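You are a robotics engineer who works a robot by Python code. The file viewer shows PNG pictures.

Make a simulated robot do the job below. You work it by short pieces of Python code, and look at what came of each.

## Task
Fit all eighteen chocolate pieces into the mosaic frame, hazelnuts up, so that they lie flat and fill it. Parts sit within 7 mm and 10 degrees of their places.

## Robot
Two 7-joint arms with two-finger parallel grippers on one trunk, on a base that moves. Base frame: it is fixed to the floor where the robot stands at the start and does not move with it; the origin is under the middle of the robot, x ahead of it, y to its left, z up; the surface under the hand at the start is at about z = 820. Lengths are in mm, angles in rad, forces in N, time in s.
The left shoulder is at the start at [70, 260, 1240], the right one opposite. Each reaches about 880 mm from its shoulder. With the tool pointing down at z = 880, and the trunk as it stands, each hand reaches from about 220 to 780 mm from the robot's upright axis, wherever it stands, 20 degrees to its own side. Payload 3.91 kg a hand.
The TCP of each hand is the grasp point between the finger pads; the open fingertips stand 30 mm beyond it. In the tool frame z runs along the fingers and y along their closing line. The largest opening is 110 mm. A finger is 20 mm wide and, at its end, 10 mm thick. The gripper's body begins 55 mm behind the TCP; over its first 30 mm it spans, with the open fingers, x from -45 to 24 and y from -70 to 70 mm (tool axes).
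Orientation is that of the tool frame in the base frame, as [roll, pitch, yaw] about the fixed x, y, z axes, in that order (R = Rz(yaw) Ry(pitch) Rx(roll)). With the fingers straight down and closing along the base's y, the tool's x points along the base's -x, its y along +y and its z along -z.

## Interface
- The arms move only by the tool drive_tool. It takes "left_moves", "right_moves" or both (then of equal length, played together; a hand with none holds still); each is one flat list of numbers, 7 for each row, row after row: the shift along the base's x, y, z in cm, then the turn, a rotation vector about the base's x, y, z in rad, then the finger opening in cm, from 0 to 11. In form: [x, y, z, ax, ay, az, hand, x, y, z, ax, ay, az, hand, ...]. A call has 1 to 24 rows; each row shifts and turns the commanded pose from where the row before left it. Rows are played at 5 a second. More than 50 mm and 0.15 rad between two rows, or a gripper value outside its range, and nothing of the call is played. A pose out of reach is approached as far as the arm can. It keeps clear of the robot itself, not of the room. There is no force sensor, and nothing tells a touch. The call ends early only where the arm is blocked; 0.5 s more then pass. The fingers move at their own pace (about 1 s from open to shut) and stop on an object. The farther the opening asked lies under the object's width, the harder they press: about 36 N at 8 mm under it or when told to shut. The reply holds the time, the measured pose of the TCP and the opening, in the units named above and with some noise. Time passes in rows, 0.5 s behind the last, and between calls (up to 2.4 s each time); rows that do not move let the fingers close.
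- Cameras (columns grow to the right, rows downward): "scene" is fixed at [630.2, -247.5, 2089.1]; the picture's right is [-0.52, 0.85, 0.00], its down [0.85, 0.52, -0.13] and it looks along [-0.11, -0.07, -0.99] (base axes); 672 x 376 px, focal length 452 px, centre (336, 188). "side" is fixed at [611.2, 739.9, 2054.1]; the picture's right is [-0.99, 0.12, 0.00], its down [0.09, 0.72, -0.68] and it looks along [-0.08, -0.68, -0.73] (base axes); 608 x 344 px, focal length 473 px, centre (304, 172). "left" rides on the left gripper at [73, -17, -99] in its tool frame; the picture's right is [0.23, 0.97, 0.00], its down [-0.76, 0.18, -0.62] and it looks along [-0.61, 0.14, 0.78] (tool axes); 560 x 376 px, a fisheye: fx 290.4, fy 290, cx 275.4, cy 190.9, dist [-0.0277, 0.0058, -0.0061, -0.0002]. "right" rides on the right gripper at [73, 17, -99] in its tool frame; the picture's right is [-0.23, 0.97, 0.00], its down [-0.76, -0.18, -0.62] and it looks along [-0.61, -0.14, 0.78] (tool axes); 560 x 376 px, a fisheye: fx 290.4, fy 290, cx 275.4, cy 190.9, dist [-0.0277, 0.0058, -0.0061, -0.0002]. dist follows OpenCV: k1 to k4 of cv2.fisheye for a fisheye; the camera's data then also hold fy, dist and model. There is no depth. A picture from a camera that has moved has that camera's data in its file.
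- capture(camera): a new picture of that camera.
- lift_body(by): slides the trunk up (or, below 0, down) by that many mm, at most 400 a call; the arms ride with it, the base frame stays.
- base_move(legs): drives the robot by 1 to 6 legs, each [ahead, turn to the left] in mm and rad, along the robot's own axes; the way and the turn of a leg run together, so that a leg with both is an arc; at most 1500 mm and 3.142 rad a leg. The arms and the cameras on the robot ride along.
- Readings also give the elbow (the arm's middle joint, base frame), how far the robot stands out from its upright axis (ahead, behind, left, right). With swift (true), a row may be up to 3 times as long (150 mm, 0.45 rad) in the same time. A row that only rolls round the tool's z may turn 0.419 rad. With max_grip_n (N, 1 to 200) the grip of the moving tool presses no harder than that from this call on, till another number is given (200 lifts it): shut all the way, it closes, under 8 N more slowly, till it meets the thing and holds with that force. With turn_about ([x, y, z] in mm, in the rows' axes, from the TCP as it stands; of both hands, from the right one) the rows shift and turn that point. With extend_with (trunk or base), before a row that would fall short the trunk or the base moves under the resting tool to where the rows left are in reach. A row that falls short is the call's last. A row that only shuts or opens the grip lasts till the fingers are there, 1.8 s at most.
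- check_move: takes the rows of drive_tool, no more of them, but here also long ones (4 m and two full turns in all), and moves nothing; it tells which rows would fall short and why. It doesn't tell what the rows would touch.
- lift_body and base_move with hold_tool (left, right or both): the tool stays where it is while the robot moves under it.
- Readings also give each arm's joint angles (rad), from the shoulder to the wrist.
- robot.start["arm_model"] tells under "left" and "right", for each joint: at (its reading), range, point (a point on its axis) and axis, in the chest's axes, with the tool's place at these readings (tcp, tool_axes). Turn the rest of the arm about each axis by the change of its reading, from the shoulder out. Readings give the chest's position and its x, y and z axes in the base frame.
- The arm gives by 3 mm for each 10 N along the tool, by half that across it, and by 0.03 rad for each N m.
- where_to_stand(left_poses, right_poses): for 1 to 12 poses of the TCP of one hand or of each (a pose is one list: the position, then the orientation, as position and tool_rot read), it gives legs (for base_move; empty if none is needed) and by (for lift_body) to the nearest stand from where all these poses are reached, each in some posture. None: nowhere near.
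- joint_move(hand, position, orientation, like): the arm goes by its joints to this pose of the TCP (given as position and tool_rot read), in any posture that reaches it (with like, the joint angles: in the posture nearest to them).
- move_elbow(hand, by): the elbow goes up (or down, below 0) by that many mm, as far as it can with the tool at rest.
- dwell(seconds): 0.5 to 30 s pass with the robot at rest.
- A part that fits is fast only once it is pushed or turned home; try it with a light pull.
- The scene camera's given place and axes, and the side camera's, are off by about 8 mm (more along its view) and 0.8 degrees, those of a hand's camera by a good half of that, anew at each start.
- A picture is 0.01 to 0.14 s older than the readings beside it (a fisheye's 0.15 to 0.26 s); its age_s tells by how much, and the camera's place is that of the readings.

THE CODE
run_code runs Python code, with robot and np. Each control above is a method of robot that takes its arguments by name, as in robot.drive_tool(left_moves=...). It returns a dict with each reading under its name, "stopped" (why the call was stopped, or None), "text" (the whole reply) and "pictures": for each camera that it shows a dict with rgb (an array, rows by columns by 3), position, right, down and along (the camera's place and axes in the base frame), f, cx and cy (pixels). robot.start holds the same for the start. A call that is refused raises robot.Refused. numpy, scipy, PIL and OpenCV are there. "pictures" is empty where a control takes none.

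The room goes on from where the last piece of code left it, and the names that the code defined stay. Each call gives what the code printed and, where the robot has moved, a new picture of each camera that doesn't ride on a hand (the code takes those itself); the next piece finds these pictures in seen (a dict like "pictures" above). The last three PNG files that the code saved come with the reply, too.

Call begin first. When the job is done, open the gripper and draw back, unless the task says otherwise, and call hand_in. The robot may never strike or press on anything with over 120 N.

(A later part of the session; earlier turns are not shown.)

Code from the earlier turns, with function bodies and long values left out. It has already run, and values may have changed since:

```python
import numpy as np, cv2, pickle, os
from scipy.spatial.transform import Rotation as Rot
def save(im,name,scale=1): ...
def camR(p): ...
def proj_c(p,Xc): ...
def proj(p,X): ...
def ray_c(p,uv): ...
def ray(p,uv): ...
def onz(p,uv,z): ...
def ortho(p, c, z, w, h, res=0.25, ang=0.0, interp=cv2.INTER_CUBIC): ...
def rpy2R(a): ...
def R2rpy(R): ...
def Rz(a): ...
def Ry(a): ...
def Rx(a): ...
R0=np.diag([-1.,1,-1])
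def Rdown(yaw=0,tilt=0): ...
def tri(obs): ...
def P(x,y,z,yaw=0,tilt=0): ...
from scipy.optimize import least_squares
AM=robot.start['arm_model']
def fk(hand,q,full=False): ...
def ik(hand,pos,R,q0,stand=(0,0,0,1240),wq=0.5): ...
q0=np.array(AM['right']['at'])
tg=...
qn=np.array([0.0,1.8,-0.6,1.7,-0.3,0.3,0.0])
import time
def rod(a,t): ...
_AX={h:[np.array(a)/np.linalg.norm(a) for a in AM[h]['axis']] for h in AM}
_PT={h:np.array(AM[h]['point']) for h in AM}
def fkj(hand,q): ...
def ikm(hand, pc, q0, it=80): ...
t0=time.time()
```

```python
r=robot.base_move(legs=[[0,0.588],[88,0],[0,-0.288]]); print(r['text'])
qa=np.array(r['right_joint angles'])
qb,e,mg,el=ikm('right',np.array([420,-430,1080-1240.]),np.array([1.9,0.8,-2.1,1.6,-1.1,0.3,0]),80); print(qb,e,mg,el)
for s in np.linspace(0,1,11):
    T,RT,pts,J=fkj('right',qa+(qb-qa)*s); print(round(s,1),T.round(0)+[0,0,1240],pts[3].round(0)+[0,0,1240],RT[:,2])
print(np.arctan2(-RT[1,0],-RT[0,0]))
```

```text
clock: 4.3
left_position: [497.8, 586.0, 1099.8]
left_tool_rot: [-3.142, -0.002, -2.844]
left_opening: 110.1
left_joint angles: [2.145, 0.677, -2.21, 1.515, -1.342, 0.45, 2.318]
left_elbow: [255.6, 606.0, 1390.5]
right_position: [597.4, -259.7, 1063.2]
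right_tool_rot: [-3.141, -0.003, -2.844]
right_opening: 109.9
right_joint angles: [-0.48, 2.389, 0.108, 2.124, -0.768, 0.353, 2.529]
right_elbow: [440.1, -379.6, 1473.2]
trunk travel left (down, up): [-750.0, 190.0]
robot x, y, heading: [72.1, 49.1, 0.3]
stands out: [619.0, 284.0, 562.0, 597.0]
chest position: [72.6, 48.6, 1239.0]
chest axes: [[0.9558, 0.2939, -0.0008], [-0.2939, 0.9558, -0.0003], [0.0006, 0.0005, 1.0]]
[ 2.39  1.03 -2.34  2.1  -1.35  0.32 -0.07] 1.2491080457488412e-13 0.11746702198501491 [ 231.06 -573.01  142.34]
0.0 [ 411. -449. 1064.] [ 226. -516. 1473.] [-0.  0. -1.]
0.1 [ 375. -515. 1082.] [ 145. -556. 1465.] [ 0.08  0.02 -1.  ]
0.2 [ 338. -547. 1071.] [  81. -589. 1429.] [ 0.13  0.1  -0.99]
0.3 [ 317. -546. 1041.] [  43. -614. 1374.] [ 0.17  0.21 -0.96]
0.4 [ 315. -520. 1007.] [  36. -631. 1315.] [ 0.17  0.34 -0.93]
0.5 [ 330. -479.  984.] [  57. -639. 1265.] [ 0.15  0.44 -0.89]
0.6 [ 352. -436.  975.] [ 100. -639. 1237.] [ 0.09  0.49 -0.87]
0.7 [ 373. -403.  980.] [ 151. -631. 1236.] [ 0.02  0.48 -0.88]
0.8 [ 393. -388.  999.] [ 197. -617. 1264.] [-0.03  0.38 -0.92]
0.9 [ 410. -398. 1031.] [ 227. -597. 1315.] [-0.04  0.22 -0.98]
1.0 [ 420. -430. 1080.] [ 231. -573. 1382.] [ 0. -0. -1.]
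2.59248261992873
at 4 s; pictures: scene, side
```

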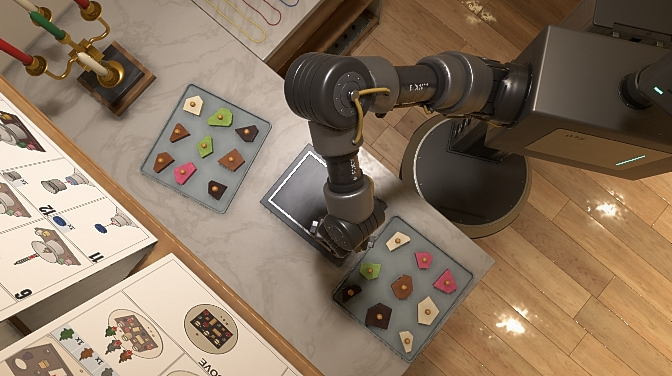

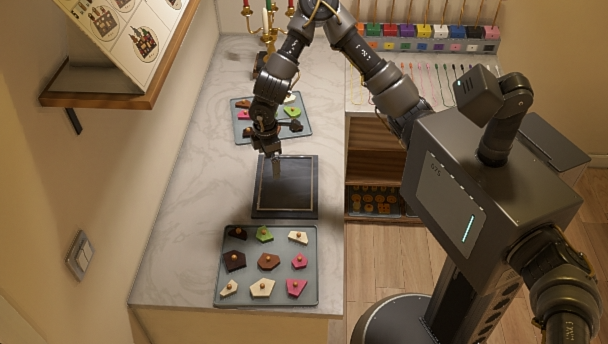

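```python
try:
    r=robot.joint_move(hand='right',position=[600,-238,1085],orientation=list(R2rpy(Rdown(1.8))),like=[2.39,1.03,-2.34,2.1,-1.35,0.32,1.0]); print(r['text'])
except Exception as e: print('ERR',e)
```

```text
clock: 10.4
left_position: [496.9, 583.5, 1099.9]
left_tool_rot: [-3.142, -0.002, -2.844]
left_opening: 110.1
left_joint angles: [2.143, 0.679, -2.204, 1.513, -1.349, 0.45, 2.314]
left_elbow: [255.0, 605.8, 1391.8]
right_position: [599.9, -237.5, 1084.8]
right_tool_rot: [3.139, 0.001, -1.342]
right_opening: 109.9
right_joint angles: [2.402, 1.025, -2.33, 2.094, -1.361, 0.337, 1.018]
right_elbow: [462.9, -430.7, 1381.5]
trunk travel left (down, up): [-750.0, 190.0]
robot x, y, heading: [72.0, 49.1, 0.3]
stands out: [618.0, 284.0, 562.0, 653.0]
chest position: [72.8, 49.4, 1239.3]
chest axes: [[0.9558, 0.2939, -0.0002], [-0.2939, 0.9558, -0.0002], [0.0002, 0.0003, 1.0]]
at 10 s; pictures: scene, side
```

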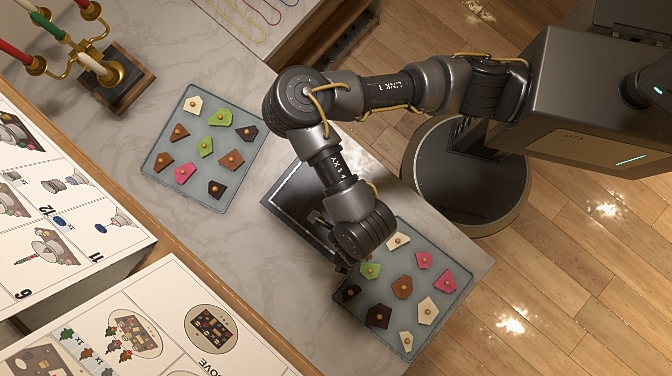

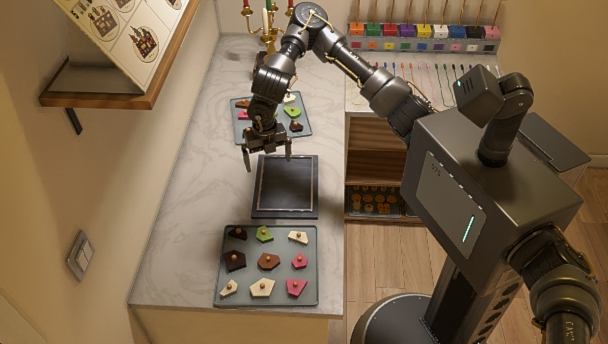

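```python
lib2=r'''
ST={}
def upd(r):
    ST['r']=r; ST['p']=np.array(r['right_position'],float); ST['R']=rpy2R(r['right_tool_rot']); ST['q']=np.array(r['right_joint angles']); ST['o']=r['right_opening']
    return r
def rows_play(rows,**kw):
    r=None
    for i in range(0,len(rows),24):
        r=upd(robot.drive_tool(right_moves=[float(v) for row in rows[i:i+24] for v in row],**kw))
        if r['stopped']: print('STOPPED',r['stopped']); raise RuntimeError(r['text'])
    return r
CMD={}
def mkrows(pos=None,yaw=None,tilt=None,op=None,step=40.,astep=0.14,ease=True):
    c=CMD
    pos=c['p'].copy() if pos is None else np.array(pos,float); yaw=c['yaw'] if yaw is None else yaw
    tilt=c['tilt'] if tilt is None else tilt; op=c['op'] if op is None else op
    n=max(np.linalg.norm(pos-c['p'])/step,np.hypot(yaw-c['yaw'],tilt-c['tilt'])/astep)
    if ease and n>1.5:
        m=int(np.ceil(n))+2; w=np.ones(m); w[0]=w[-1]=0.35; w[1]=w[-2]=0.75
    else: m=max(1,int(np.ceil(n-1e-9))); w=np.ones(m)
    s=np.cumsum(w)/w.sum(); rows=[]; pp=c['p']; Rp=Rdown(c['yaw'],c['tilt'])
    for t in s:
        p=c['p']+(pos-c['p'])*t; R=Rdown(c['yaw']+(yaw-c['yaw'])*t,c['tilt']+(tilt-c['tilt'])*t)
        rows.append(list((p-pp)/10)+list(Rot.from_matrix(R@Rp.T).as_rotvec())+[op/10]); pp=p; Rp=R
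    c.update(p=pos,yaw=yaw,tilt=tilt,op=op)
    return rows
def perr():
    return CMD['p']-ST['p'],Rot.from_matrix(Rdown(CMD['yaw'],CMD['tilt'])@ST['R'].T).as_rotvec()
def go(pos=None,yaw=None,tilt=None,op=None,step=40.,hold=0,**kw):
    rows=mkrows(pos,yaw,tilt,op,step)+[[0,0,0,0,0,0,CMD['op']/10]]*hold
    return rows_play(rows,**kw)
def avgpose(n=3):
    P=[ST['p']];Rs=[ST['R']]
    for i in range(n-1):
        upd(robot.dwell(seconds=0.5)); P.append(ST['p']); Rs.append(ST['R'])
    ST['p']=np.mean(P,0); ST['R']=Rot.from_matrix(np.array(Rs)).mean().as_matrix()
    return np.array(P),Rs
def fix(n=3):
    avgpose(n); e,w=perr()
    return rows_play([list(e/10)+list(w)+[CMD['op']/10]])
def show(tag=''):
    e,w=perr(); print(tag,'p',ST['p'].round(1),'err',e.round(2),(w*1000).round(1),'q',ST['q'].round(2),'open',ST['o'],'el',ST['r']['right_elbow'],'t',ST['r']['clock'])
'''
open('lib2.py','w').write(lib2); exec(lib2)
upd(r); CMD.update(p=np.array([600,-238,1085.]),yaw=1.8,tilt=0,op=110)
r=go([620,-130,1000],yaw=1.8); print(r['text']); print(r.keys(), r['pictures'].keys()); show()
P,Rs=avgpose(8); print(P, P.std(0), np.array([Rot.from_matrix(R@ST['R'].T).as_rotvec() for R in Rs]).std(0)*1000); show()
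for i in range(4):
    rows_play([[0,0,0,0,0,0,11]]); show()
c=robot.capture(camera='right'); p=c['pictures']['right']; print({k:v for k,v in p.items() if k!='rgb'})
save(p['rgb'],'r.png',2)
```

```text
clock: 12.1
left_position: [496.8, 583.2, 1100.0]
left_tool_rot: [-3.142, 0.0, -2.844]
left_opening: 110.1
left_joint angles: [2.14, 0.681, -2.204, 1.515, -1.346, 0.445, 2.316]
left_elbow: [257.0, 606.0, 1392.1]
right_position: [619.2, -130.1, 999.1]
right_tool_rot: [3.137, 0.001, -1.343]
right_opening: 109.9
right_joint angles: [2.025, 0.775, -2.201, 2.023, -1.166, 0.162, 1.25]
right_elbow: [541.7, -334.6, 1349.5]
right joints allow a turn about the tool's z of: [1.745, -4.189]
trunk travel left (down, up): [-750.0, 190.0]
robot x, y, heading: [72.0, 49.1, 0.3]
stands out: [618.0, 284.0, 562.0, 586.0]
chest position: [73.1, 48.1, 1241.3]
chest axes: [[0.9558, 0.2939, -0.0001], [-0.2939, 0.9558, 0.0001], [0.0001, -0.0001, 1.0]]
dict_keys(['stopped', 'text', 'clock', 'left_position', 'left_tool_rot', 'left_opening', 'left_joint angles', 'left_elbow', 'right_position', 'right_tool_rot', 'right_opening', 'right_joint angles', 'right_elbow', "right joints allow a turn about the tool's z of", 'trunk travel left (down, up)', 'robot x, y, heading', 'stands out', 'chest position', 'chest axes', 'pictures']) dict_keys([])
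 p [ 619.2 -130.1  999.1] err [0.8 0.1 0.9] [ 0.1 -4.7  1.4] q [ 2.02  0.78 -2.2   2.02 -1.17  0.16  1.25] open 109.9 el [541.7, -334.6, 1349.5] t 12.1
[[ 619.2 -130.1  999.1]
 [ 619.2 -130.1  999.2]
 [ 619.3 -130.1  999.2]
 [ 619.3 -130.2  999.2]
 [ 619.3 -130.2  999.2]
 [ 619.3 -130.2  999.2]
 [ 619.3 -130.2  999.2]
 [ 619.3 -130.2  999.2]] [0.04 0.05 0.03] [0. 0. 0.]
 p [ 619.3 -130.2  999.2] err [0.72 0.16 0.81] [ 0.1 -4.7  1.4] q [ 2.02  0.78 -2.2   2.02 -1.17  0.16  1.25] open 109.9 el [541.7, -334.6, 1349.5] t 15.6
 p [ 619.3 -130.2  999.2] err [0.7 0.2 0.8] [ 0.1 -4.7  1.4] q [ 2.02  0.78 -2.2   2.02 -1.17  0.16  1.25] open 109.9 el [541.7, -334.6, 1349.5] t 15.9
 p [ 619.3 -130.2  999.2] err [0.7 0.2 0.8] [ 0.1 -4.7  1.4] q [ 2.02  0.78 -2.2   2.02 -1.17  0.16  1.25] open 109.9 el [541.7, -334.6, 1349.5] t 16.2
 p [ 619.3 -130.2  999.2] err [0.7 0.2 0.8] [ 0.1 -4.7  1.4] q [ 2.02  0.78 -2.2   2.02 -1.17  0.16  1.25] open 109.9 el [541.7, -334.6, 1349.5] t 16.5
 p [ 619.3 -130.2  999.2] err [0.7 0.2 0.8] [ 0.1 -4.7  1.4] q [ 2.02  0.78 -2.2   2.02 -1.17  0.16  1.25] open 109.9 el [541.7, -334.6, 1349.5] t 16.8
{'position': array([ 618.6, -205.8, 1098. ]), 'right': array([-1.,  0.,  0.]), 'down': array([0.  , 0.78, 0.62]), 'along': array([-0.  ,  0.62, -0.78]), 'f': 290.4, 'cx': 275.4, 'cy': 190.9, 'fy': 290.0, 'dist': array([-0.03,  0.01, -0.01, -0.  ]), 'model': 'fisheye', 'age_s': 0.204}
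at 17 s; pictures: scene, side, r.png
```

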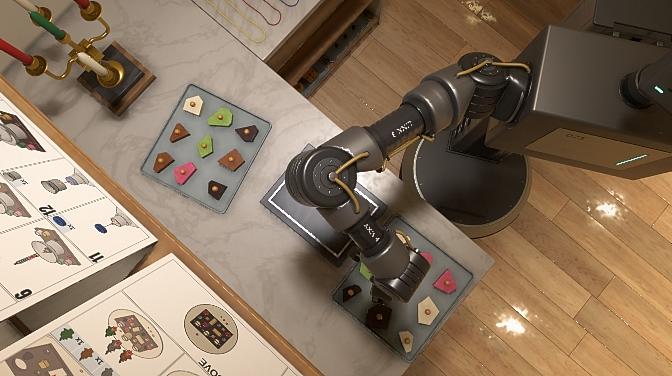

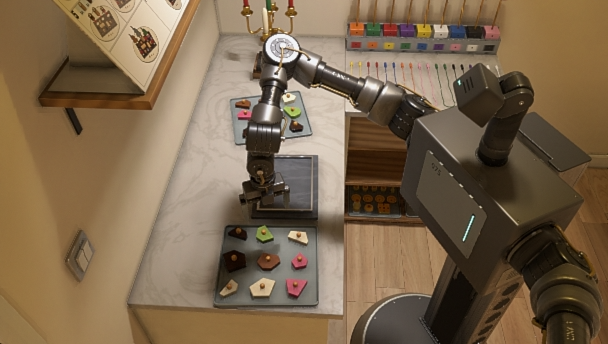

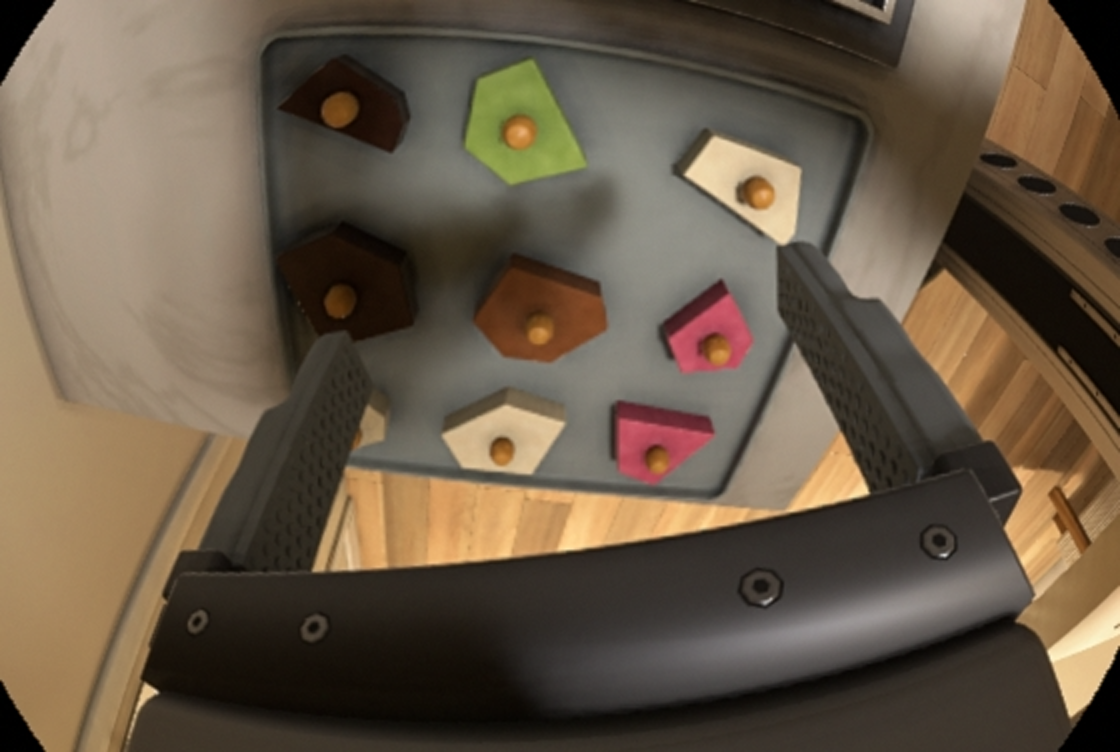

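```python
VIEWS=[]
def snap(tag,wait=0.5):
    if wait: upd(robot.dwell(seconds=wait))
    p=dict(robot.capture(camera='right')['pictures']['right'])
    p.update(tag=tag,tcp=ST['p'].copy(),Rt=ST['R'].copy(),q=ST['q'].copy(),op=ST['o'],cmd=dict(CMD),id=len(VIEWS),chest=np.array(ST['r']['chest position']))
    VIEWS.append(p); return p
def sheet(ims,name,cols=3,scale=1):
    h,w=ims[0].shape[:2]; n=len(ims); rows=(n+cols-1)//cols; o=np.zeros((rows*h,cols*w,3),np.uint8)
    for i,im in enumerate(ims): o[i//cols*h:(i//cols+1)*h,i%cols*w:(i%cols+1)*w]=im
    save(o,name,scale)
def dump(): pickle.dump(VIEWS,open('views.pkl','wb'))
snap('A')
plan=[([640,-60,1000],1.8,0),([660,-40,1000],1.0,0),([640,-40,1000],0.3,0),([640,-30,980],0.3,0.3),([630,-60,980],1.6,0.35),([610,-40,1000],2.6,0),([600,-30,1000],3.3,0),([610,-20,1000],4.0,0),([620,-40,1000],4.7,0)]
for pos,yaw,tilt in plan:
    go(pos,yaw,tilt); p=snap('A'); show(p['id'])
    print('   cam in tool',(p['Rt'].T@(p['position']-p['tcp'])).round(2),Rot.from_matrix(p['Rt'].T@camR(p)).as_rotvec().round(4)*1000)
sheet([v['rgb'] for v in VIEWS[1:10]],'s.png')
```

```text
1 p [639.8 -59.  999.5] err [ 0.2 -1.   0.5] [ 0.1 -4.7  1.4] q [ 1.96  0.59 -2.13  1.88 -1.16  0.21  1.31] open 109.9 el [567.5, -271.2, 1351.7] t 19.1
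   cam in tool [ 73.6   17.74 -98.59] [-475.9 -602.9 1723.2]
2 p [ 659.9  -40.2 1000.2] err [ 0.1  0.2 -0.2] [0.9 1.3 3.4] q [ 1.9   0.55 -2.05  1.76 -1.22  0.22  2.05] open 109.9 el [577.6, -252.6, 1335.8] t 21.5
   cam in tool [ 72.68  17.38 -97.43] [-478.8 -600.  1723.3]
3 p [ 640.   -38.  1001.3] err [ 0.  -2.  -1.3] [ 2.8 -0.2 -3.6] q [ 1.88  0.57 -1.99  1.84 -1.27  0.18  2.81] open 109.9 el [575.8, -258.9, 1333.3] t 23.9
   cam in tool [ 74.29  15.14 -95.47] [-479.4 -603.9 1725.7]
4 p [639.7 -29.3 980.4] err [ 0.3 -0.7 -0.4] [-0.6  4.  -1.8] q [ 1.84  0.41 -2.11  1.53 -1.3   0.52  2.62] open 109.9 el [588.5, -196.3, 1318.8] t 25.7
   cam in tool [ 74.77  16.72 -97.23] [-479.  -601.  1721.3]
5 p [630.1 -61.2 980.6] err [-0.1  1.2 -0.6] [ 0.1 -5.3  6.3] q [ 1.98  0.29 -2.33  1.8  -1.24  0.29  1.62] open 109.9 el [574.6, -156.6, 1364.4] t 29.0
   cam in tool [ 72.19  17.2  -99.38] [-478.4 -603.6 1721.9]
6 p [ 611.5  -39.8 1000.8] err [-1.5 -0.2 -0.8] [4.5 4.3 1.4] q [ 2.    0.54 -2.17  1.98 -1.1   0.19  0.65] open 109.9 el [570.8, -248.7, 1366.5] t 32.0
   cam in tool [ 72.33  18.18 -98.44] [-479.7 -602.7 1722.3]
7 p [601.4 -29.4 999.1] err [-1.4 -0.6  0.9] [ 2.2 -3.7  3.4] q [ 2.02  0.5  -2.2   2.   -1.05  0.2   0.  ] open 109.9 el [564.7, -241.3, 1373.1] t 34.1
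   cam in tool [ 71.25  17.73 -99.86] [-476.2 -601.2 1722.3]
8 p [609.7 -20.  998.7] err [0.3 0.  1.3] [-1.8 -0.6  1.4] q [ 2.    0.48 -2.19  1.96 -1.06  0.21 -0.72] open 109.9 el [568.0, -230.2, 1371.7] t 36.4
   cam in tool [ 74.3   16.93 -99.45] [-480.4 -601.  1724.8]
9 p [621.6 -38.5 999.7] err [-1.6 -1.5  0.3] [-1.   0.6  2.4] q [ 2.01  0.53 -2.2   1.94 -1.07  0.21 -1.48] open 109.9 el [565.6, -248.9, 1367.1] t 38.8
   cam in tool [ 72.13  15.39 -98.52] [-477.6 -603.1 1720.2]
at 39 s; pictures: scene, side, s.png
```

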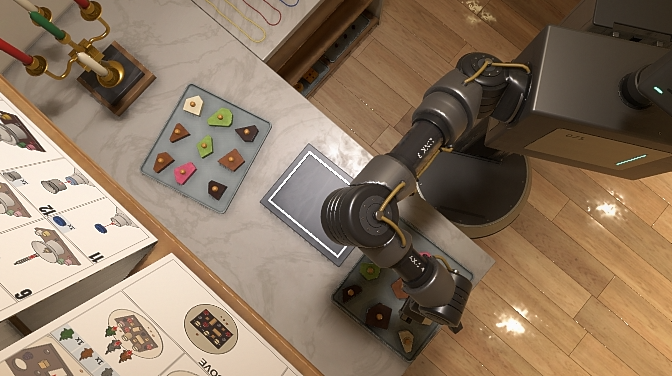

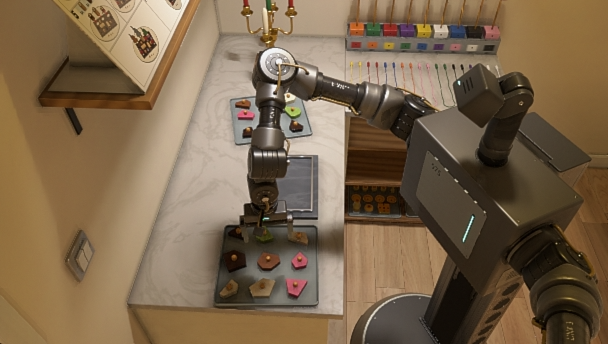

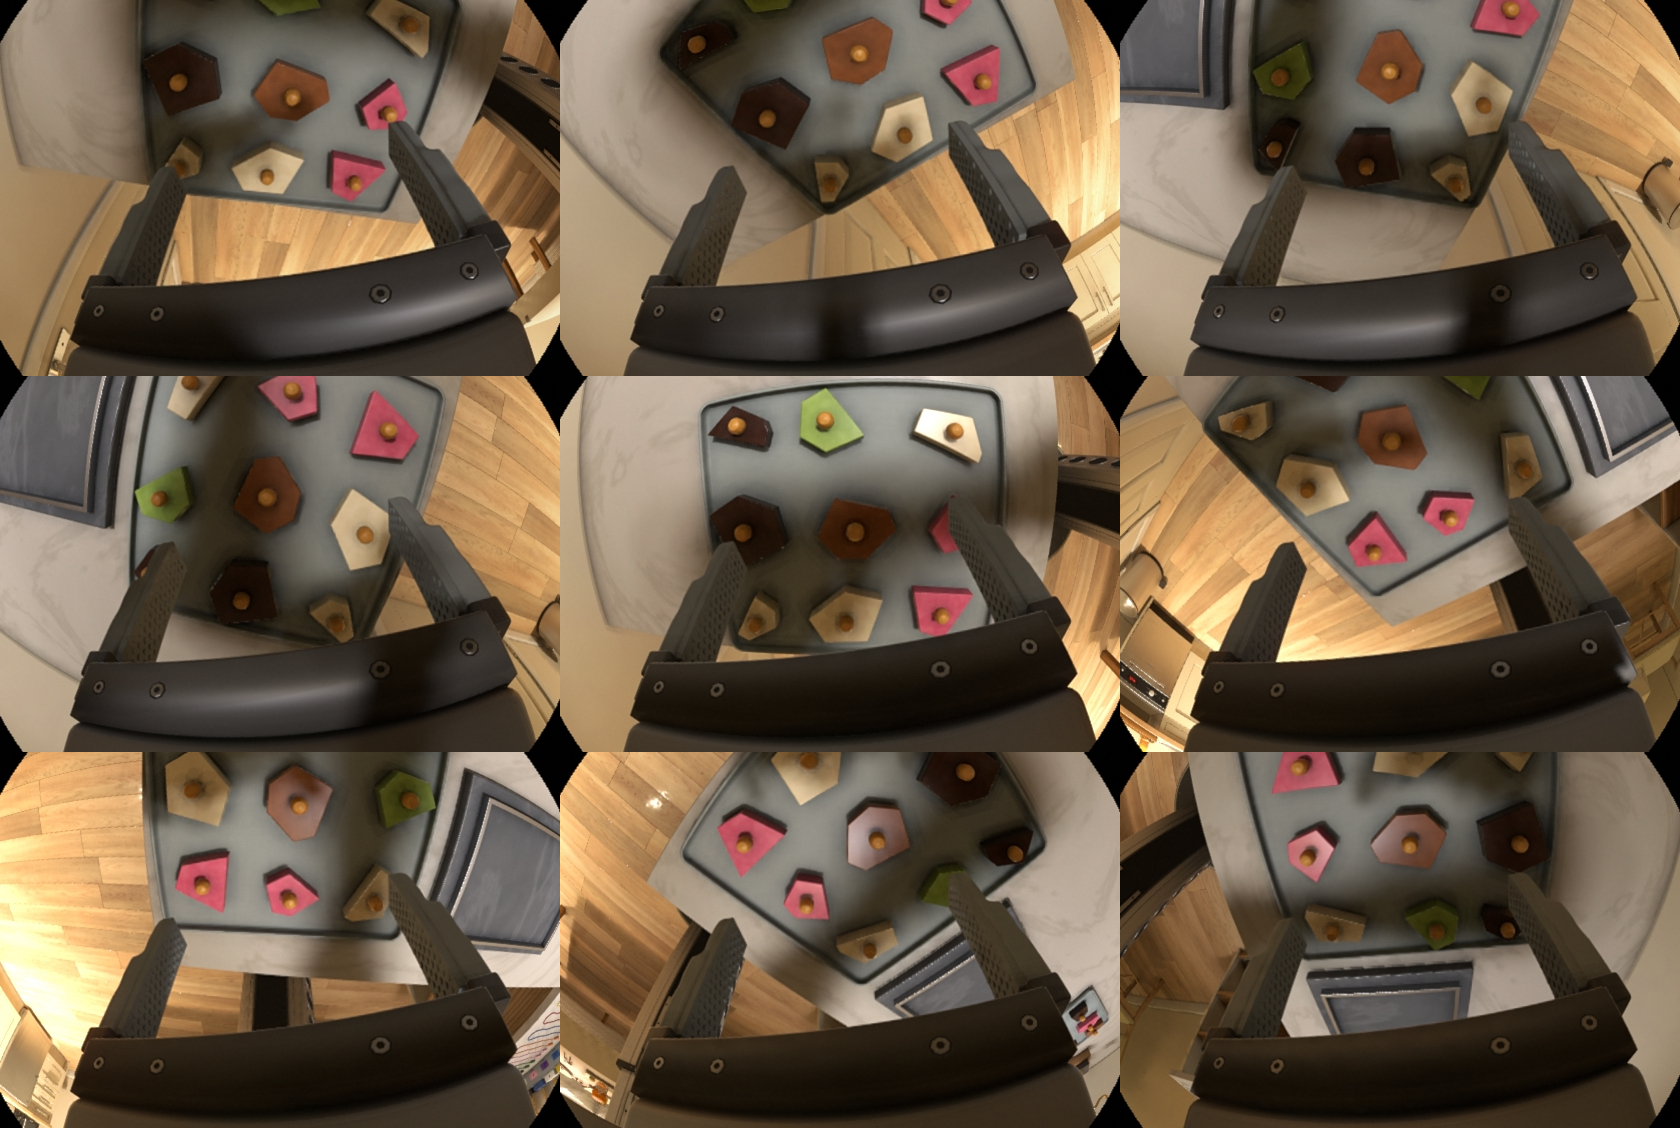

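```python
go([620,-40,1000],3.3,0)
go([600,-30,925],3.3,0); p1=snap('A'); show()
go([620,-40,930],2.4,0); p2=snap('A'); show()
go([630,-70,930],1.6,-0.4); p3=snap('A'); show()
go([630,-70,960],1.6,0)
save(p1['rgb'][:260,60:500],'a.png',4); save(p3['rgb'][:260,60:500],'b.png',4)
```

```text
p [599.5 -30.5 923.5] err [0.5 0.5 1.5] [-0.3 -2.1 -3.6] q [ 1.78  0.52 -2.11  1.94 -1.1   0.02 -0.07] open 109.9 el [585.5, -237.9, 1294.5] t 43.4
 p [619.6 -39.3 930.7] err [ 0.4 -0.7 -0.7] [-0.9 -1.9 -1.6] q [ 1.75  0.56 -2.06  1.87 -1.16  0.04  0.74] open 109.9 el [586.8, -252.2, 1290.0] t 46.1
 p [631.8 -69.6 929.6] err [-1.8 -0.4  0.4] [-1.  -1.5 -5.2] q [ 1.6   0.92 -1.9   1.91 -0.9   0.05  1.23] open 109.9 el [542.4, -376.3, 1245.5] t 48.8
at 50 s; pictures: scene, side, a.png, b.png
```

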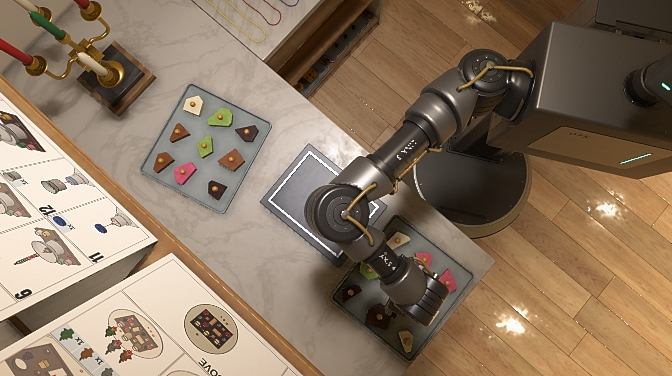

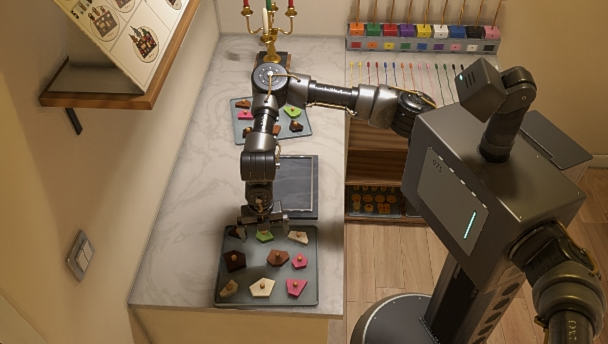

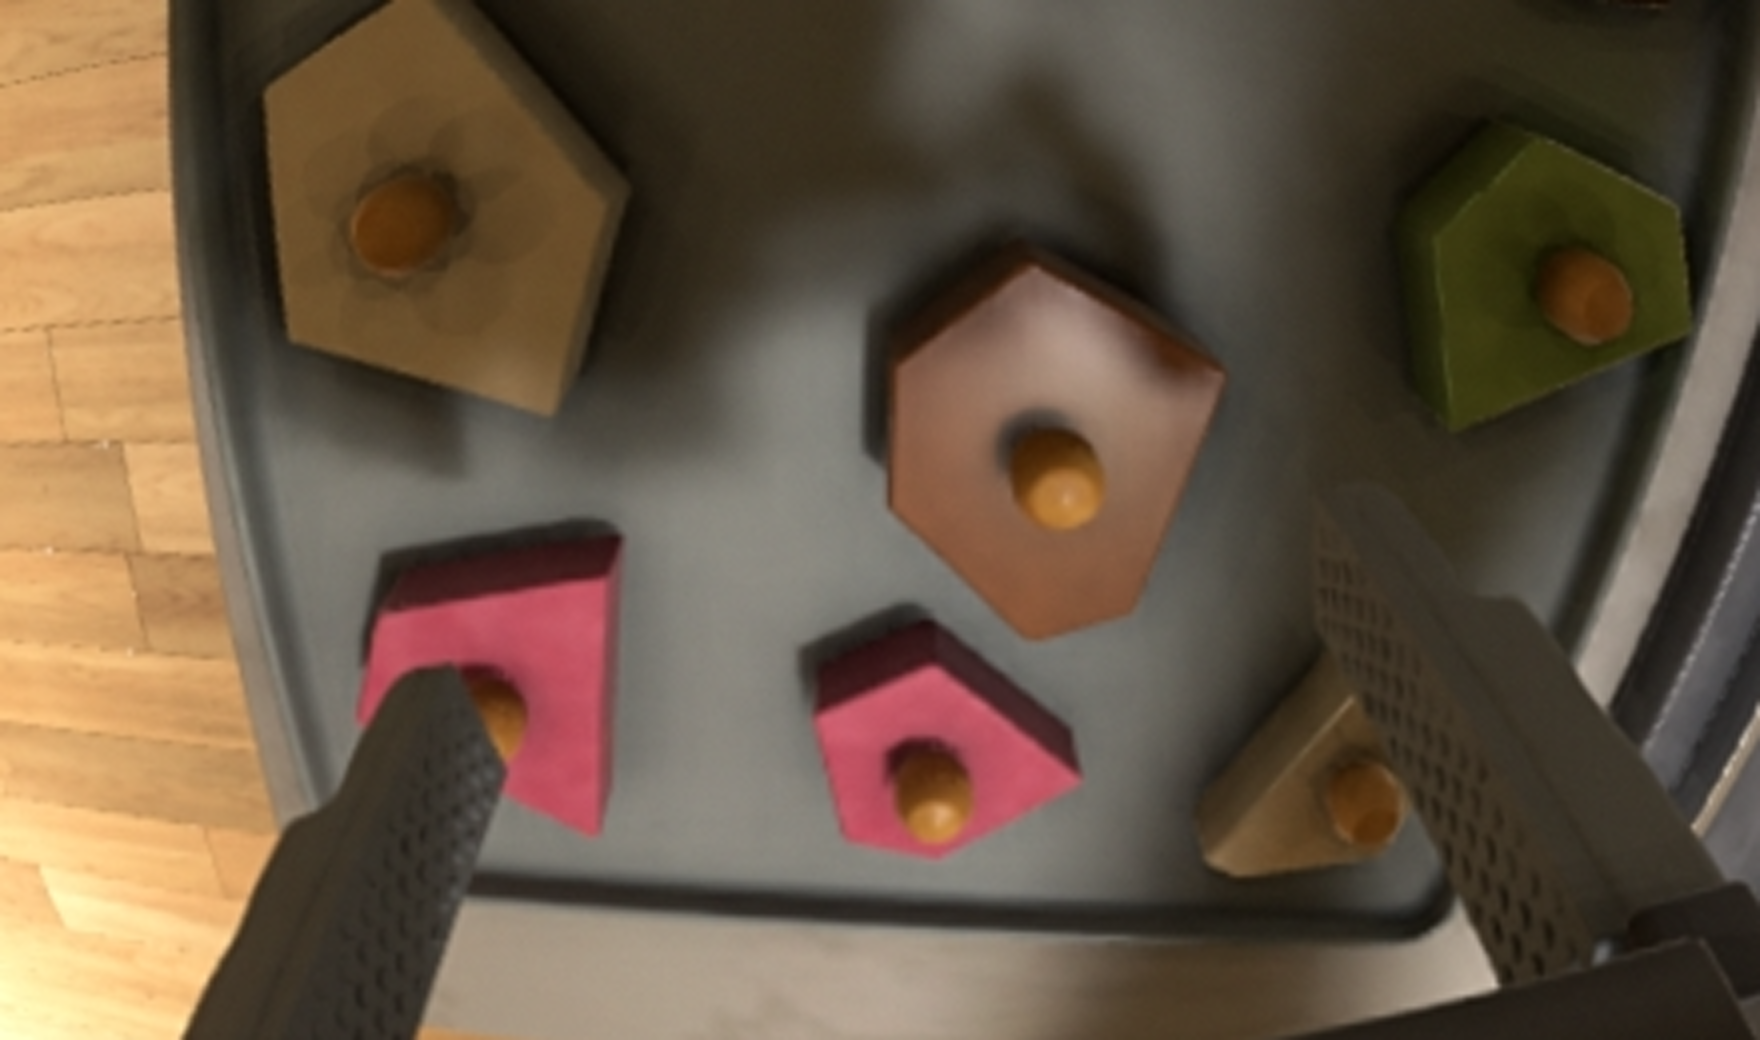

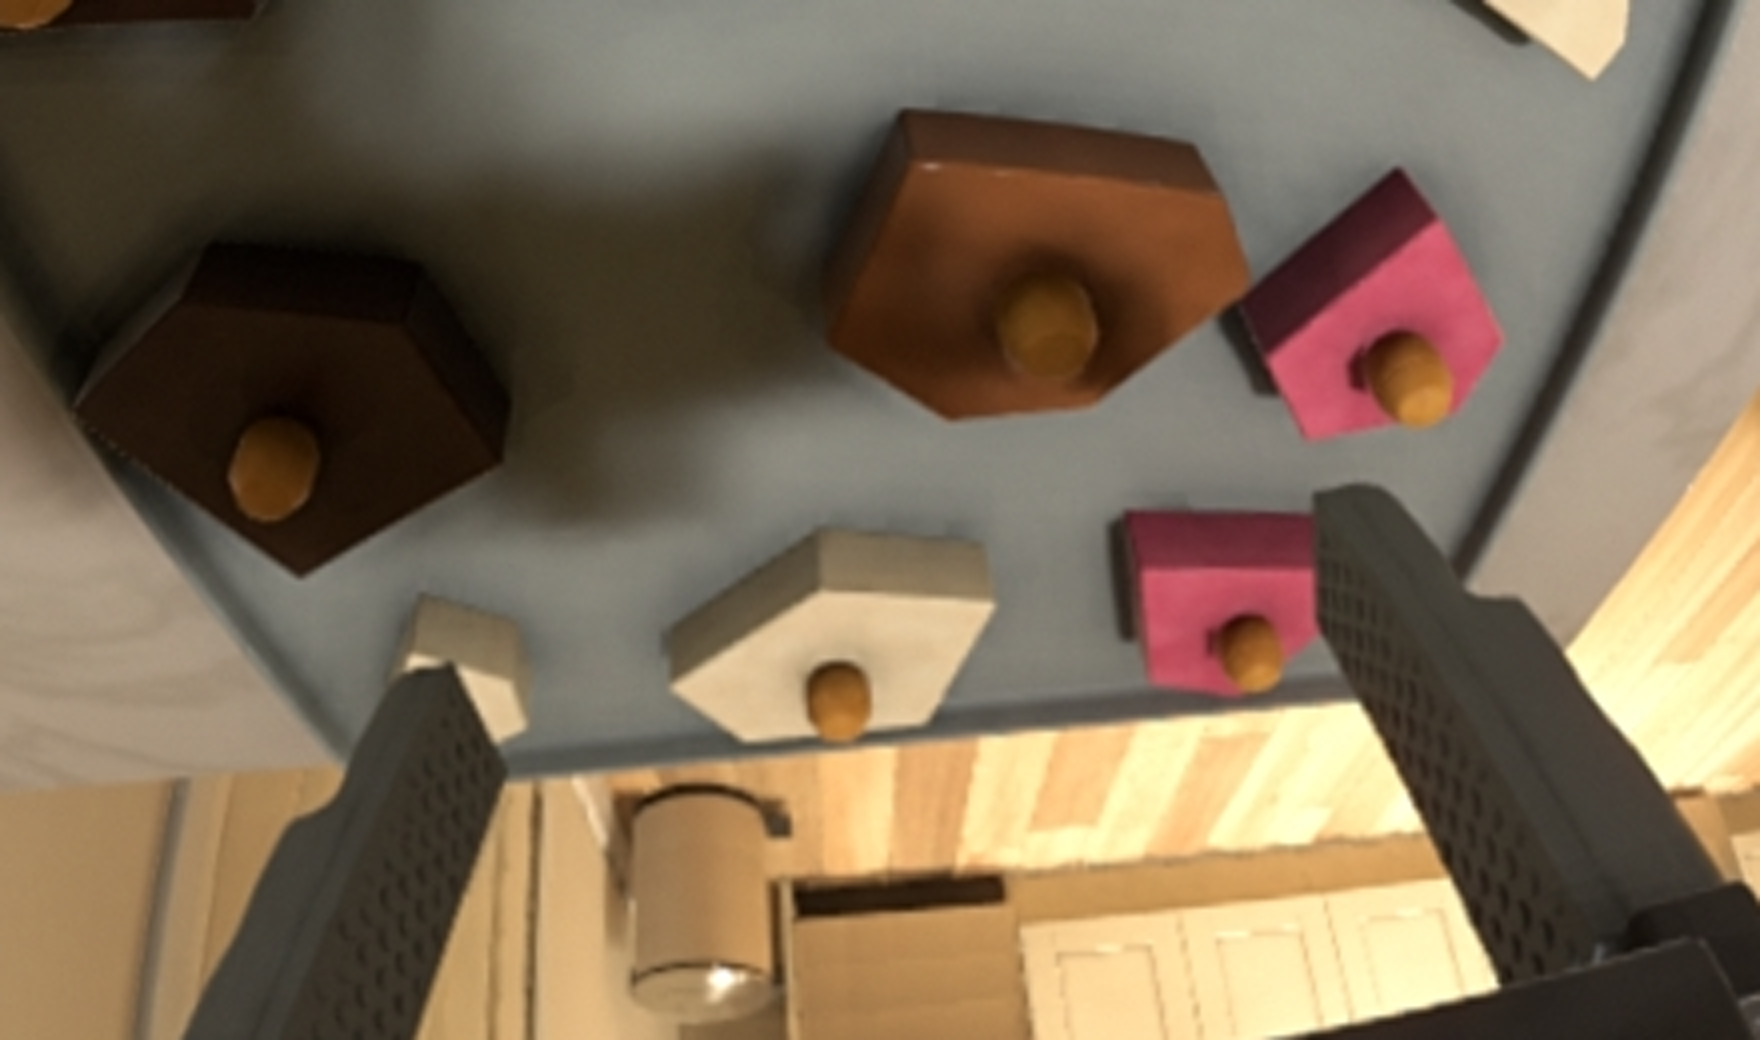

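```python
Apos=[(720,-148),(640,-135),(530,-110),(540,-20),(630,-32),(735,-48),(745,40),(655,52),(558,62)]
for yaw,lst in ((1.6,Apos),(4.3,Apos[::-1])):
    go(yaw=yaw)
    for x,y in lst:
        go([min(x,735),y,930],yaw,0); p=snap('A')
    show()
go([600,-120,1000],4.3)
for pos,yaw,tilt in [([570,-250,1000],4.5,0),([550,-330,1000],4.7,0),([520,-330,1000],3.0,0),([540,-330,990],3.0,0.25),([550,-300,1000],1.6,0),([550,-330,990],1.4,0.3),([560,-330,1000],0.5,0)]:
    go(pos,yaw,tilt); p=snap('F'); show(p['id'])
dump()
sheet([v['rgb'] for v in VIEWS[-7:]],'s.png')
```

```text
p [557.5  61.9 929.9] err [0.5 0.1 0.1] [-2.   1.5 -4.6] q [ 1.7   0.31 -1.93  1.92 -1.23  0.01  1.84] open 109.9 el [594.5, -157.1, 1274.1] t 67.7
 p [ 720.3 -147.7  929.2] err [-0.3 -0.3  0.8] [1.2 0.1 0.4] q [ 1.8   0.7  -2.2   1.53 -1.1   0.19 -1.61] open 109.9 el [568.8, -302.9, 1292.0] t 88.4
31 p [ 570.3 -248.8  996.8] err [-0.3 -1.2  3.2] [-1.9 -4.3 -1.6] q [ 2.09  1.16 -2.18  2.2  -1.35  0.09 -1.64] open 109.9 el [467.5, -455.1, 1308.8] t 92.0
32 p [ 550.3 -330.5  999.5] err [-0.3  0.5  0.5] [-4.  -0.6 -3.6] q [ 2.32  1.4  -2.34  2.17 -1.48  0.08 -2.1 ] open 109.9 el [397.6, -509.9, 1286.1] t 94.0
33 p [ 528.8 -328.1  997.8] err [-8.8 -1.9  2.2] [   1.6    0.1 -465.6] q [ 2.48  1.42 -2.51  2.26 -1.47  0.07 -0.81] open 109.9 el [390.5, -514.3, 1288.1] t 97.1
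34 p [ 549.6 -328.4  988.5] err [-9.6 -1.6  1.5] [ 109.7  -17.6 -451.5] q [ 2.47  1.49 -2.48  2.36 -1.44 -0.2  -0.76] open 109.9 el [373.4, -523.6, 1260.1] t 98.7
35 p [ 560.7 -299.7  999.1] err [-10.7  -0.3   0.9] [   0.2   -0.6 -467.6] q [ 2.26  1.29 -2.33  2.19 -1.4   0.1   0.64] open 109.9 el [423.2, -486.7, 1299.9] t 102.1
36 p [ 559.6 -327.8  989.8] err [-9.6 -2.2  0.2] [ -19.7 -132.9 -445.7] q [ 2.18  1.1  -2.43  2.17 -1.48  0.01  0.96] open 109.9 el [475.5, -444.5, 1333.0] t 104.2
37 p [ 571.  -329.2  999. ] err [-11.   -0.8   1. ] [  -3.2    1.2 -467.6] q [ 2.31  1.35 -2.36  2.1  -1.44  0.1   1.6 ] open 109.9 el [410.3, -501.8, 1291.0] t 107.0
at 107 s; pictures: scene, side, s.png
```

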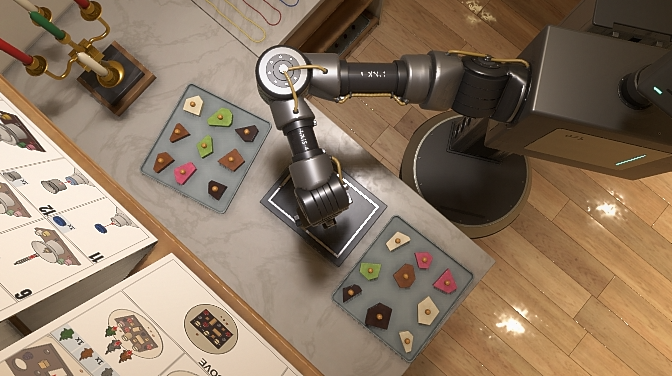

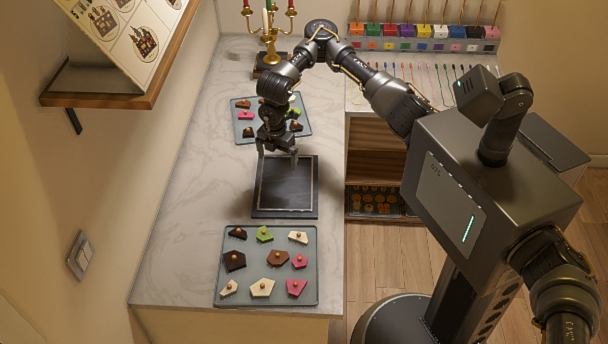

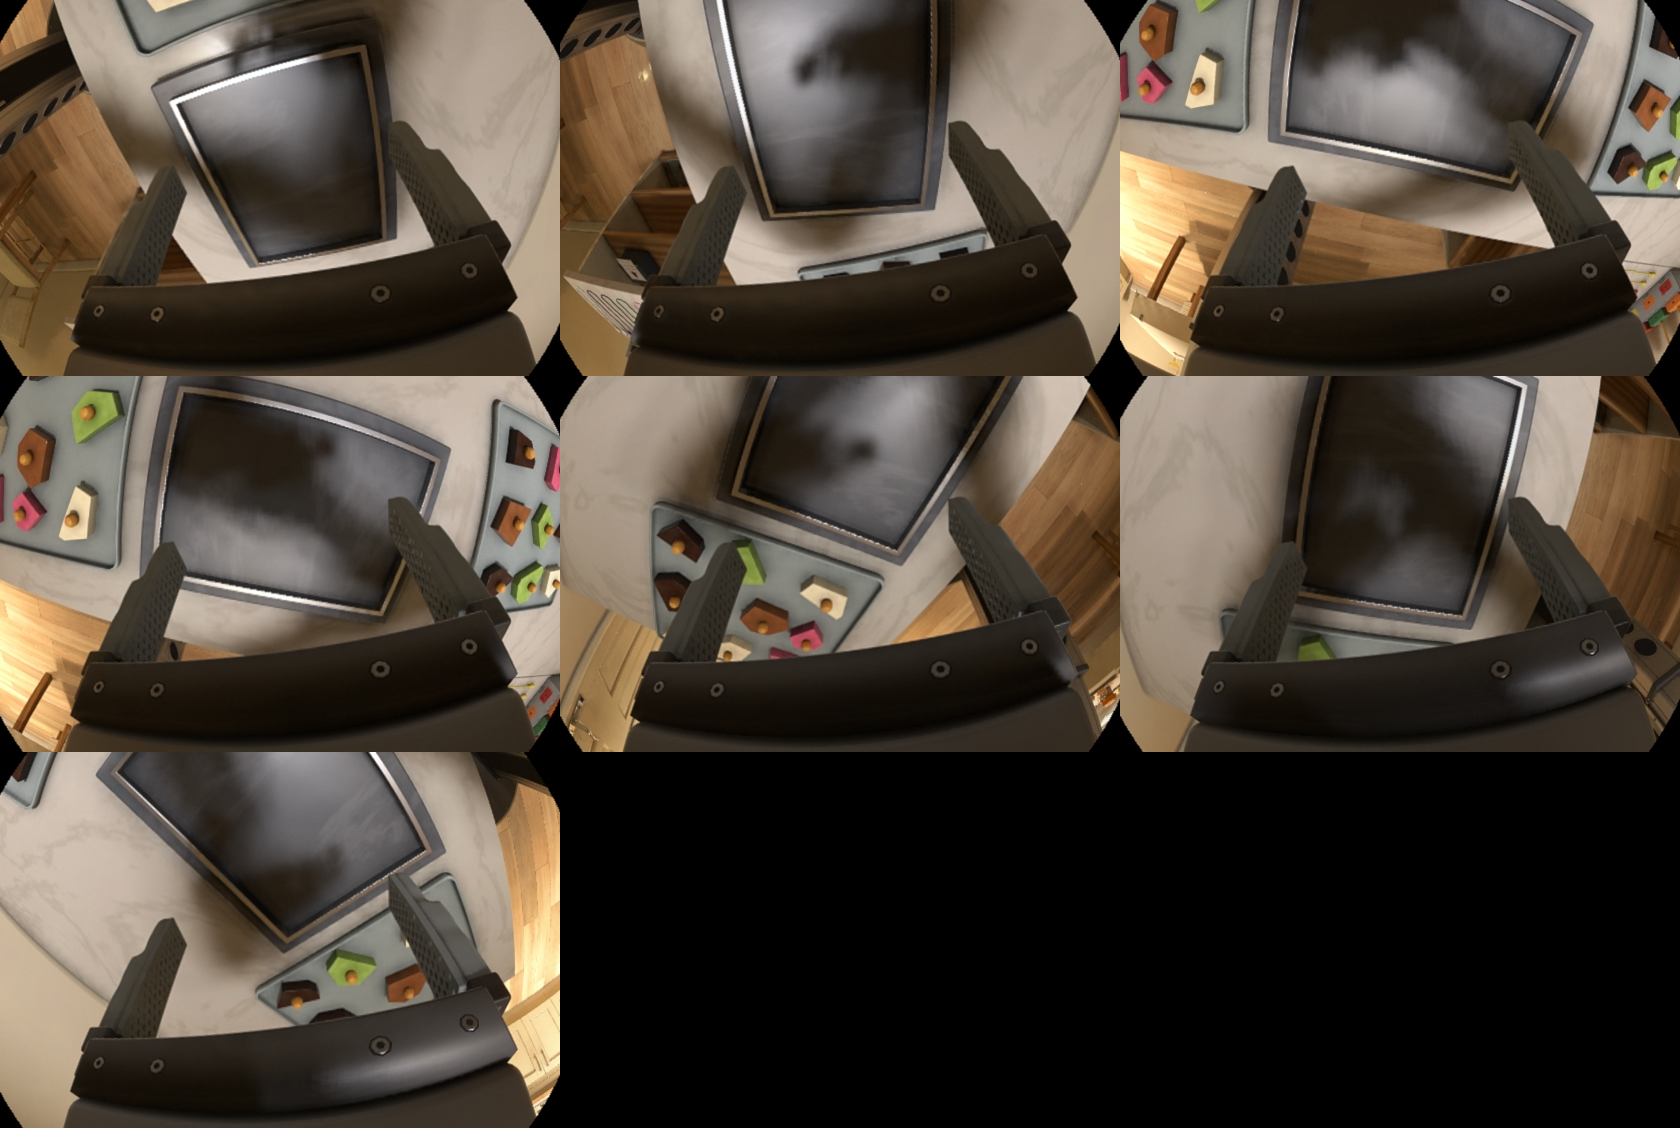

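```python
def resync(yaw_near=None):
    R=ST['R']@R0.T; yaw=np.arctan2(-R[0,1],R[1,1]); tilt=np.arctan2(-R[2,0],R[2,2])
    yn=CMD['yaw'] if yaw_near is None else yaw_near
    yaw+=2*np.pi*np.round((yn-yaw)/(2*np.pi)); CMD.update(p=ST['p'].copy(),yaw=yaw,tilt=tilt)
class Short(Exception): pass
def go(pos=None,yaw=None,tilt=None,op=None,step=40.,hold=0,tol=5,**kw):
    y0=CMD['yaw']
    rows=mkrows(pos,yaw,tilt,op,step)+[[0,0,0,0,0,0,CMD['op']/10]]*hold
    r=None
    for i in range(0,len(rows),24):
        r=upd(robot.drive_tool(right_moves=[float(v) for row in rows[i:i+24] for v in row],**kw))
        extra=[l for l in r['text'].split('\n') if not l.startswith(('clock','left_','right_','right joints allow','trunk travel','robot x','stands out','chest '))]
        if r['stopped'] or extra:
            print('NOTE',r['stopped'],extra)
            if r['stopped'] or any('short' in l for l in extra):
                resync((y0+CMD['yaw'])/2); raise Short()
    e,w=perr()
    if np.linalg.norm(e)>tol or np.linalg.norm(w)>0.03:
        print('OFF',e,w,r['text']); resync((y0+CMD['yaw'])/2); raise Short()
    return r
resync(); print(CMD)
for i in range(33,38): VIEWS[i]['cmd']=None
ims=[ortho(VIEWS[i],(635,-35),840,320,320,res=0.4) for i in (5,0)]
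sheet(ims,'s.png',2)
```

```text
{'p': array([ 571. , -329.2,  999. ]), 'yaw': np.float64(0.9675974315474355), 'tilt': np.float64(-0.003000003804799378), 'op': 110}
at 107 s; pictures: s.png
```

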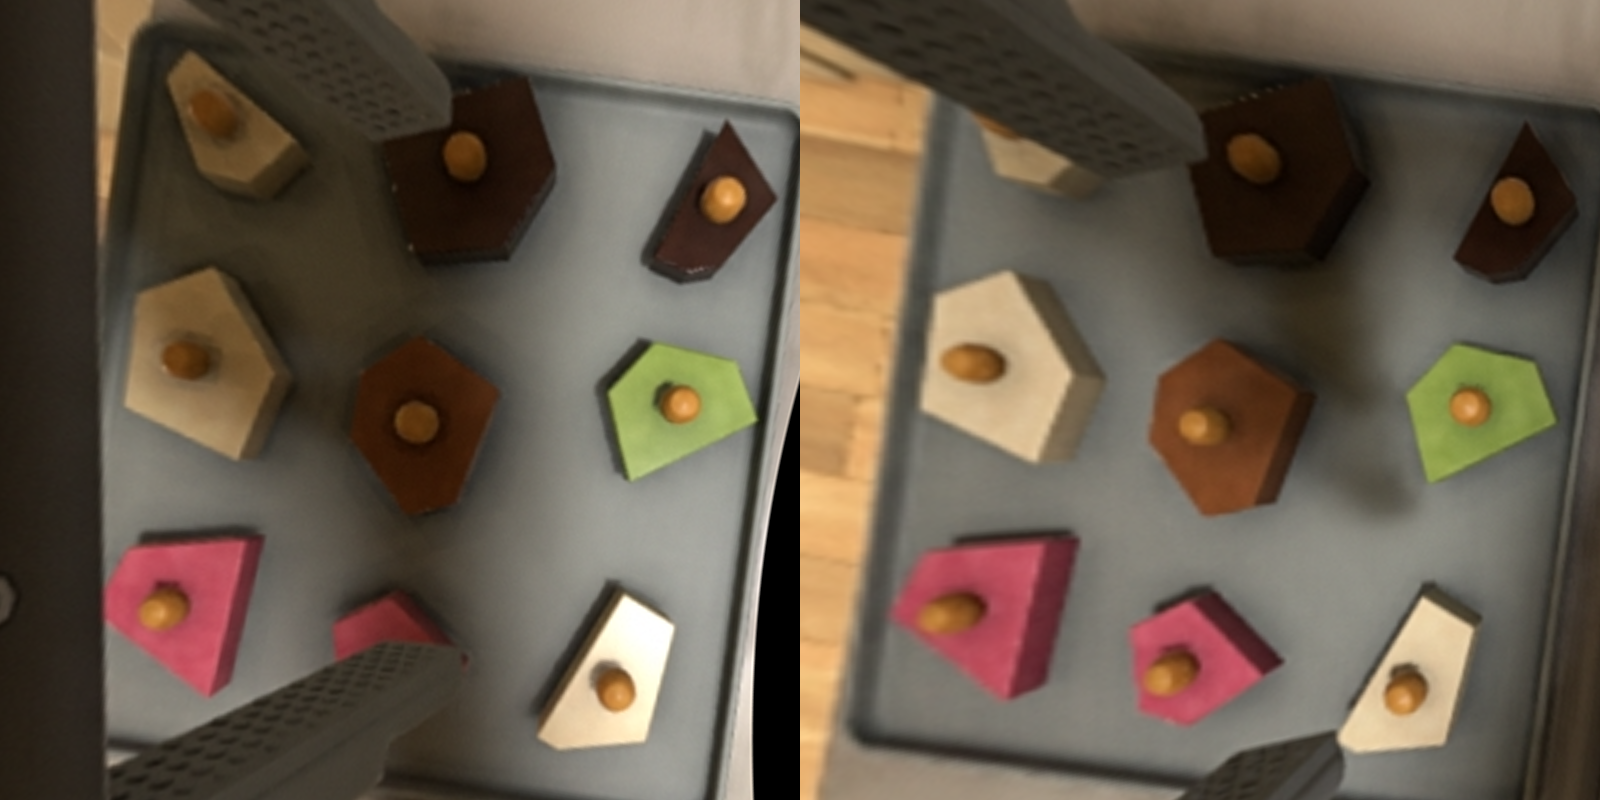

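```python
np.set_printoptions(precision=3,suppress=True,linewidth=200)
# gripper mask (open 110)
GM=np.zeros((376,560),np.uint8)
for poly in ([(160,163),(178,163),(190,185),(162,286),(85,290),(80,275),(98,268),(126,202),(140,194)],[(385,120),(408,117),(428,143),(444,146),(472,218),(500,218),(516,245),(505,262),(430,250),(385,155)],[(0,376),(60,330),(84,282),(280,272),(430,241),(492,232),(520,295),(560,376)]):
    cv2.fillPoly(GM,[np.array(poly,np.int32)],1)
yy,xx=np.mgrid[:376,:560]; GM[np.hypot(xx-275.4,yy-190.9)>300]=1; GM[:3]=1;GM[:,:3]=1;GM[:,-3:]=1
GM=cv2.dilate(GM,np.ones((5,5),np.uint8))
def nutmap(rgb):
    f=cv2.GaussianBlur(rgb.astype(np.float32),(0,0),0.8)+2
    g=f[...,1]/f[...,0]; b=f[...,2]/f[...,0]
    return np.exp(-((g-0.60)/0.09)**2)*(1/(1+np.exp((b-0.36)/0.04)))*(1/(1+np.exp(-(f[...,0]-65)/8)))
def findnut(p,X,sr=14):
    uv=proj(p,X); u,v=np.round(uv).astype(int)
    if not(10<u<550 and 10<v<366): return None
    r=290*7.5/np.linalg.norm(X-p['position']); m=nutmap(p['rgb'])
    k=int(r*1.6)+1; a,b=np.mgrid[-k:k+1,-k:k+1]; d=np.hypot(a,b)
    K=(d<r)/(d<r).sum()-((d>r*1.25)&(d<r*1.6))/((d>r*1.25)&(d<r*1.6)).sum()
    s=cv2.filter2D(m,-1,K.astype(np.float32)); s[np.hypot(xx-u,yy-v)>sr]=-1
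    v,u=np.unravel_index(s.argmax(),s.shape)
    if s[v,u]<0.45 or GM[max(0,v-k):v+k+1,max(0,u-k):u+k+1].any(): return None
    w=(m>0.35)*(np.hypot(xx-u,yy-v)<r*1.5)
    return np.array([(w*xx).sum(),(w*yy).sum()])/w.sum()
NA=np.array([(718,-148),(635,-142),(523,-117),(530,-20),(627,-32),(732,-48),(745,47),(653,50),(555,62)],float)
NA=np.c_[NA,np.full(9,850.)]
obs=[]
for p in VIEWS:
    for j in range(9):
        if j==4: continue
        uv=findnut(p,NA[j])
        if uv is not None: obs.append((p['id'],j,uv))
print(len(obs))
# nominal camera-in-tool
Tn=np.mean([p['Rt'].T@(p['position']-p['tcp']) for p in VIEWS],0); Rn=Rot.from_matrix(np.array([p['Rt'].T@camR(p) for p in VIEWS])).mean().as_matrix(); print(Tn,Rn)
def toolpose(p,mode):
    Rc=camR(p)@Rn.T; tc=p['position']-Rc@Tn
    L={'cam':[(tc,Rc)],'tcp':[(p['tcp'],p['Rt'])]}
    L['cmd']=[(p['cmd']['p'],Rdown(p['cmd']['yaw'],p['cmd']['tilt']))] if p['cmd'] is not None and p['id']<31 else L['cam']+L['tcp']
    L['both']=L['cam']+L['tcp']; L['all']=L['both']+L['cmd']
    l=L[mode]; return np.mean([a for a,b in l],0),Rot.from_matrix(np.array([b for a,b in l])).mean().as_matrix()
for mode in ('cam','tcp','cmd','both','all'):
    TP=[toolpose(p,mode) for p in VIEWS]
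    I=np.array([o[0] for o in obs]); Jn=np.array([o[1] for o in obs]); UV=np.array([o[2] for o in obs])
    TT=np.array([t for t,R in TP])[I]; RR=np.array([R for t,R in TP])[I]
    def f(x):
        Rc=Rn@Rot.from_rotvec(x[3:6]/1000).as_matrix(); N=np.c_[x[7:].reshape(9,2),np.full(9,x[6])]
        Xt=np.einsum('nij,ni->nj',RR,N[Jn]-TT); return (proj_c(VIEWS[0],(Xt-Tn-x[:3])@Rc)-UV).ravel()
    s=least_squares(f,np.r_[np.zeros(6),850,NA[:,:2].ravel()],loss='soft_l1',f_scale=1.0)
    print(mode,s.x[:7],np.median(np.abs(s.fun)),s.fun.std())
print(s.x[7:].reshape(9,2)); HE0=s.x[:6].copy(); NA[:,:2]=s.x[7:].reshape(9,2); NA[:,2]=s.x[6]
```

```text
68
[ 73.158  17.194 -98.457] [[-0.227 -0.762 -0.607]
 [ 0.974 -0.178 -0.142]
 [-0.    -0.623  0.782]]
cam [  2.282   0.093   6.459  -2.874  -9.42   -1.196 848.509] 0.40903550706252645 0.6681974002506996
tcp [  3.857  -0.415   6.775  -8.943  -7.681  -2.392 849.773] 0.5524168686023927 0.9287310192018032
cmd [  2.817  -0.373   6.574  -2.879  -5.704  -5.978 848.344] 0.4756915751518491 0.7733024994839774
both [  3.075  -0.141   6.369  -6.118  -8.693  -1.968 849.424] 0.40148627609110576 0.6798719717551022
all [  2.984  -0.241   6.508  -5.018  -7.586  -3.297 848.998] 0.39995111856126186 0.6384843446493832
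[[ 712.716 -164.37 ]
 [ 634.512 -148.422]
 [ 527.276 -123.296]
 [ 535.212  -36.532]
 [ 644.027   65.085]
 [ 729.866  -66.208]
 [ 745.124   28.998]
 [ 651.573   38.477]
 [ 557.46    46.635]]
at 107 s; pictures: none, as the robot has not moved
```

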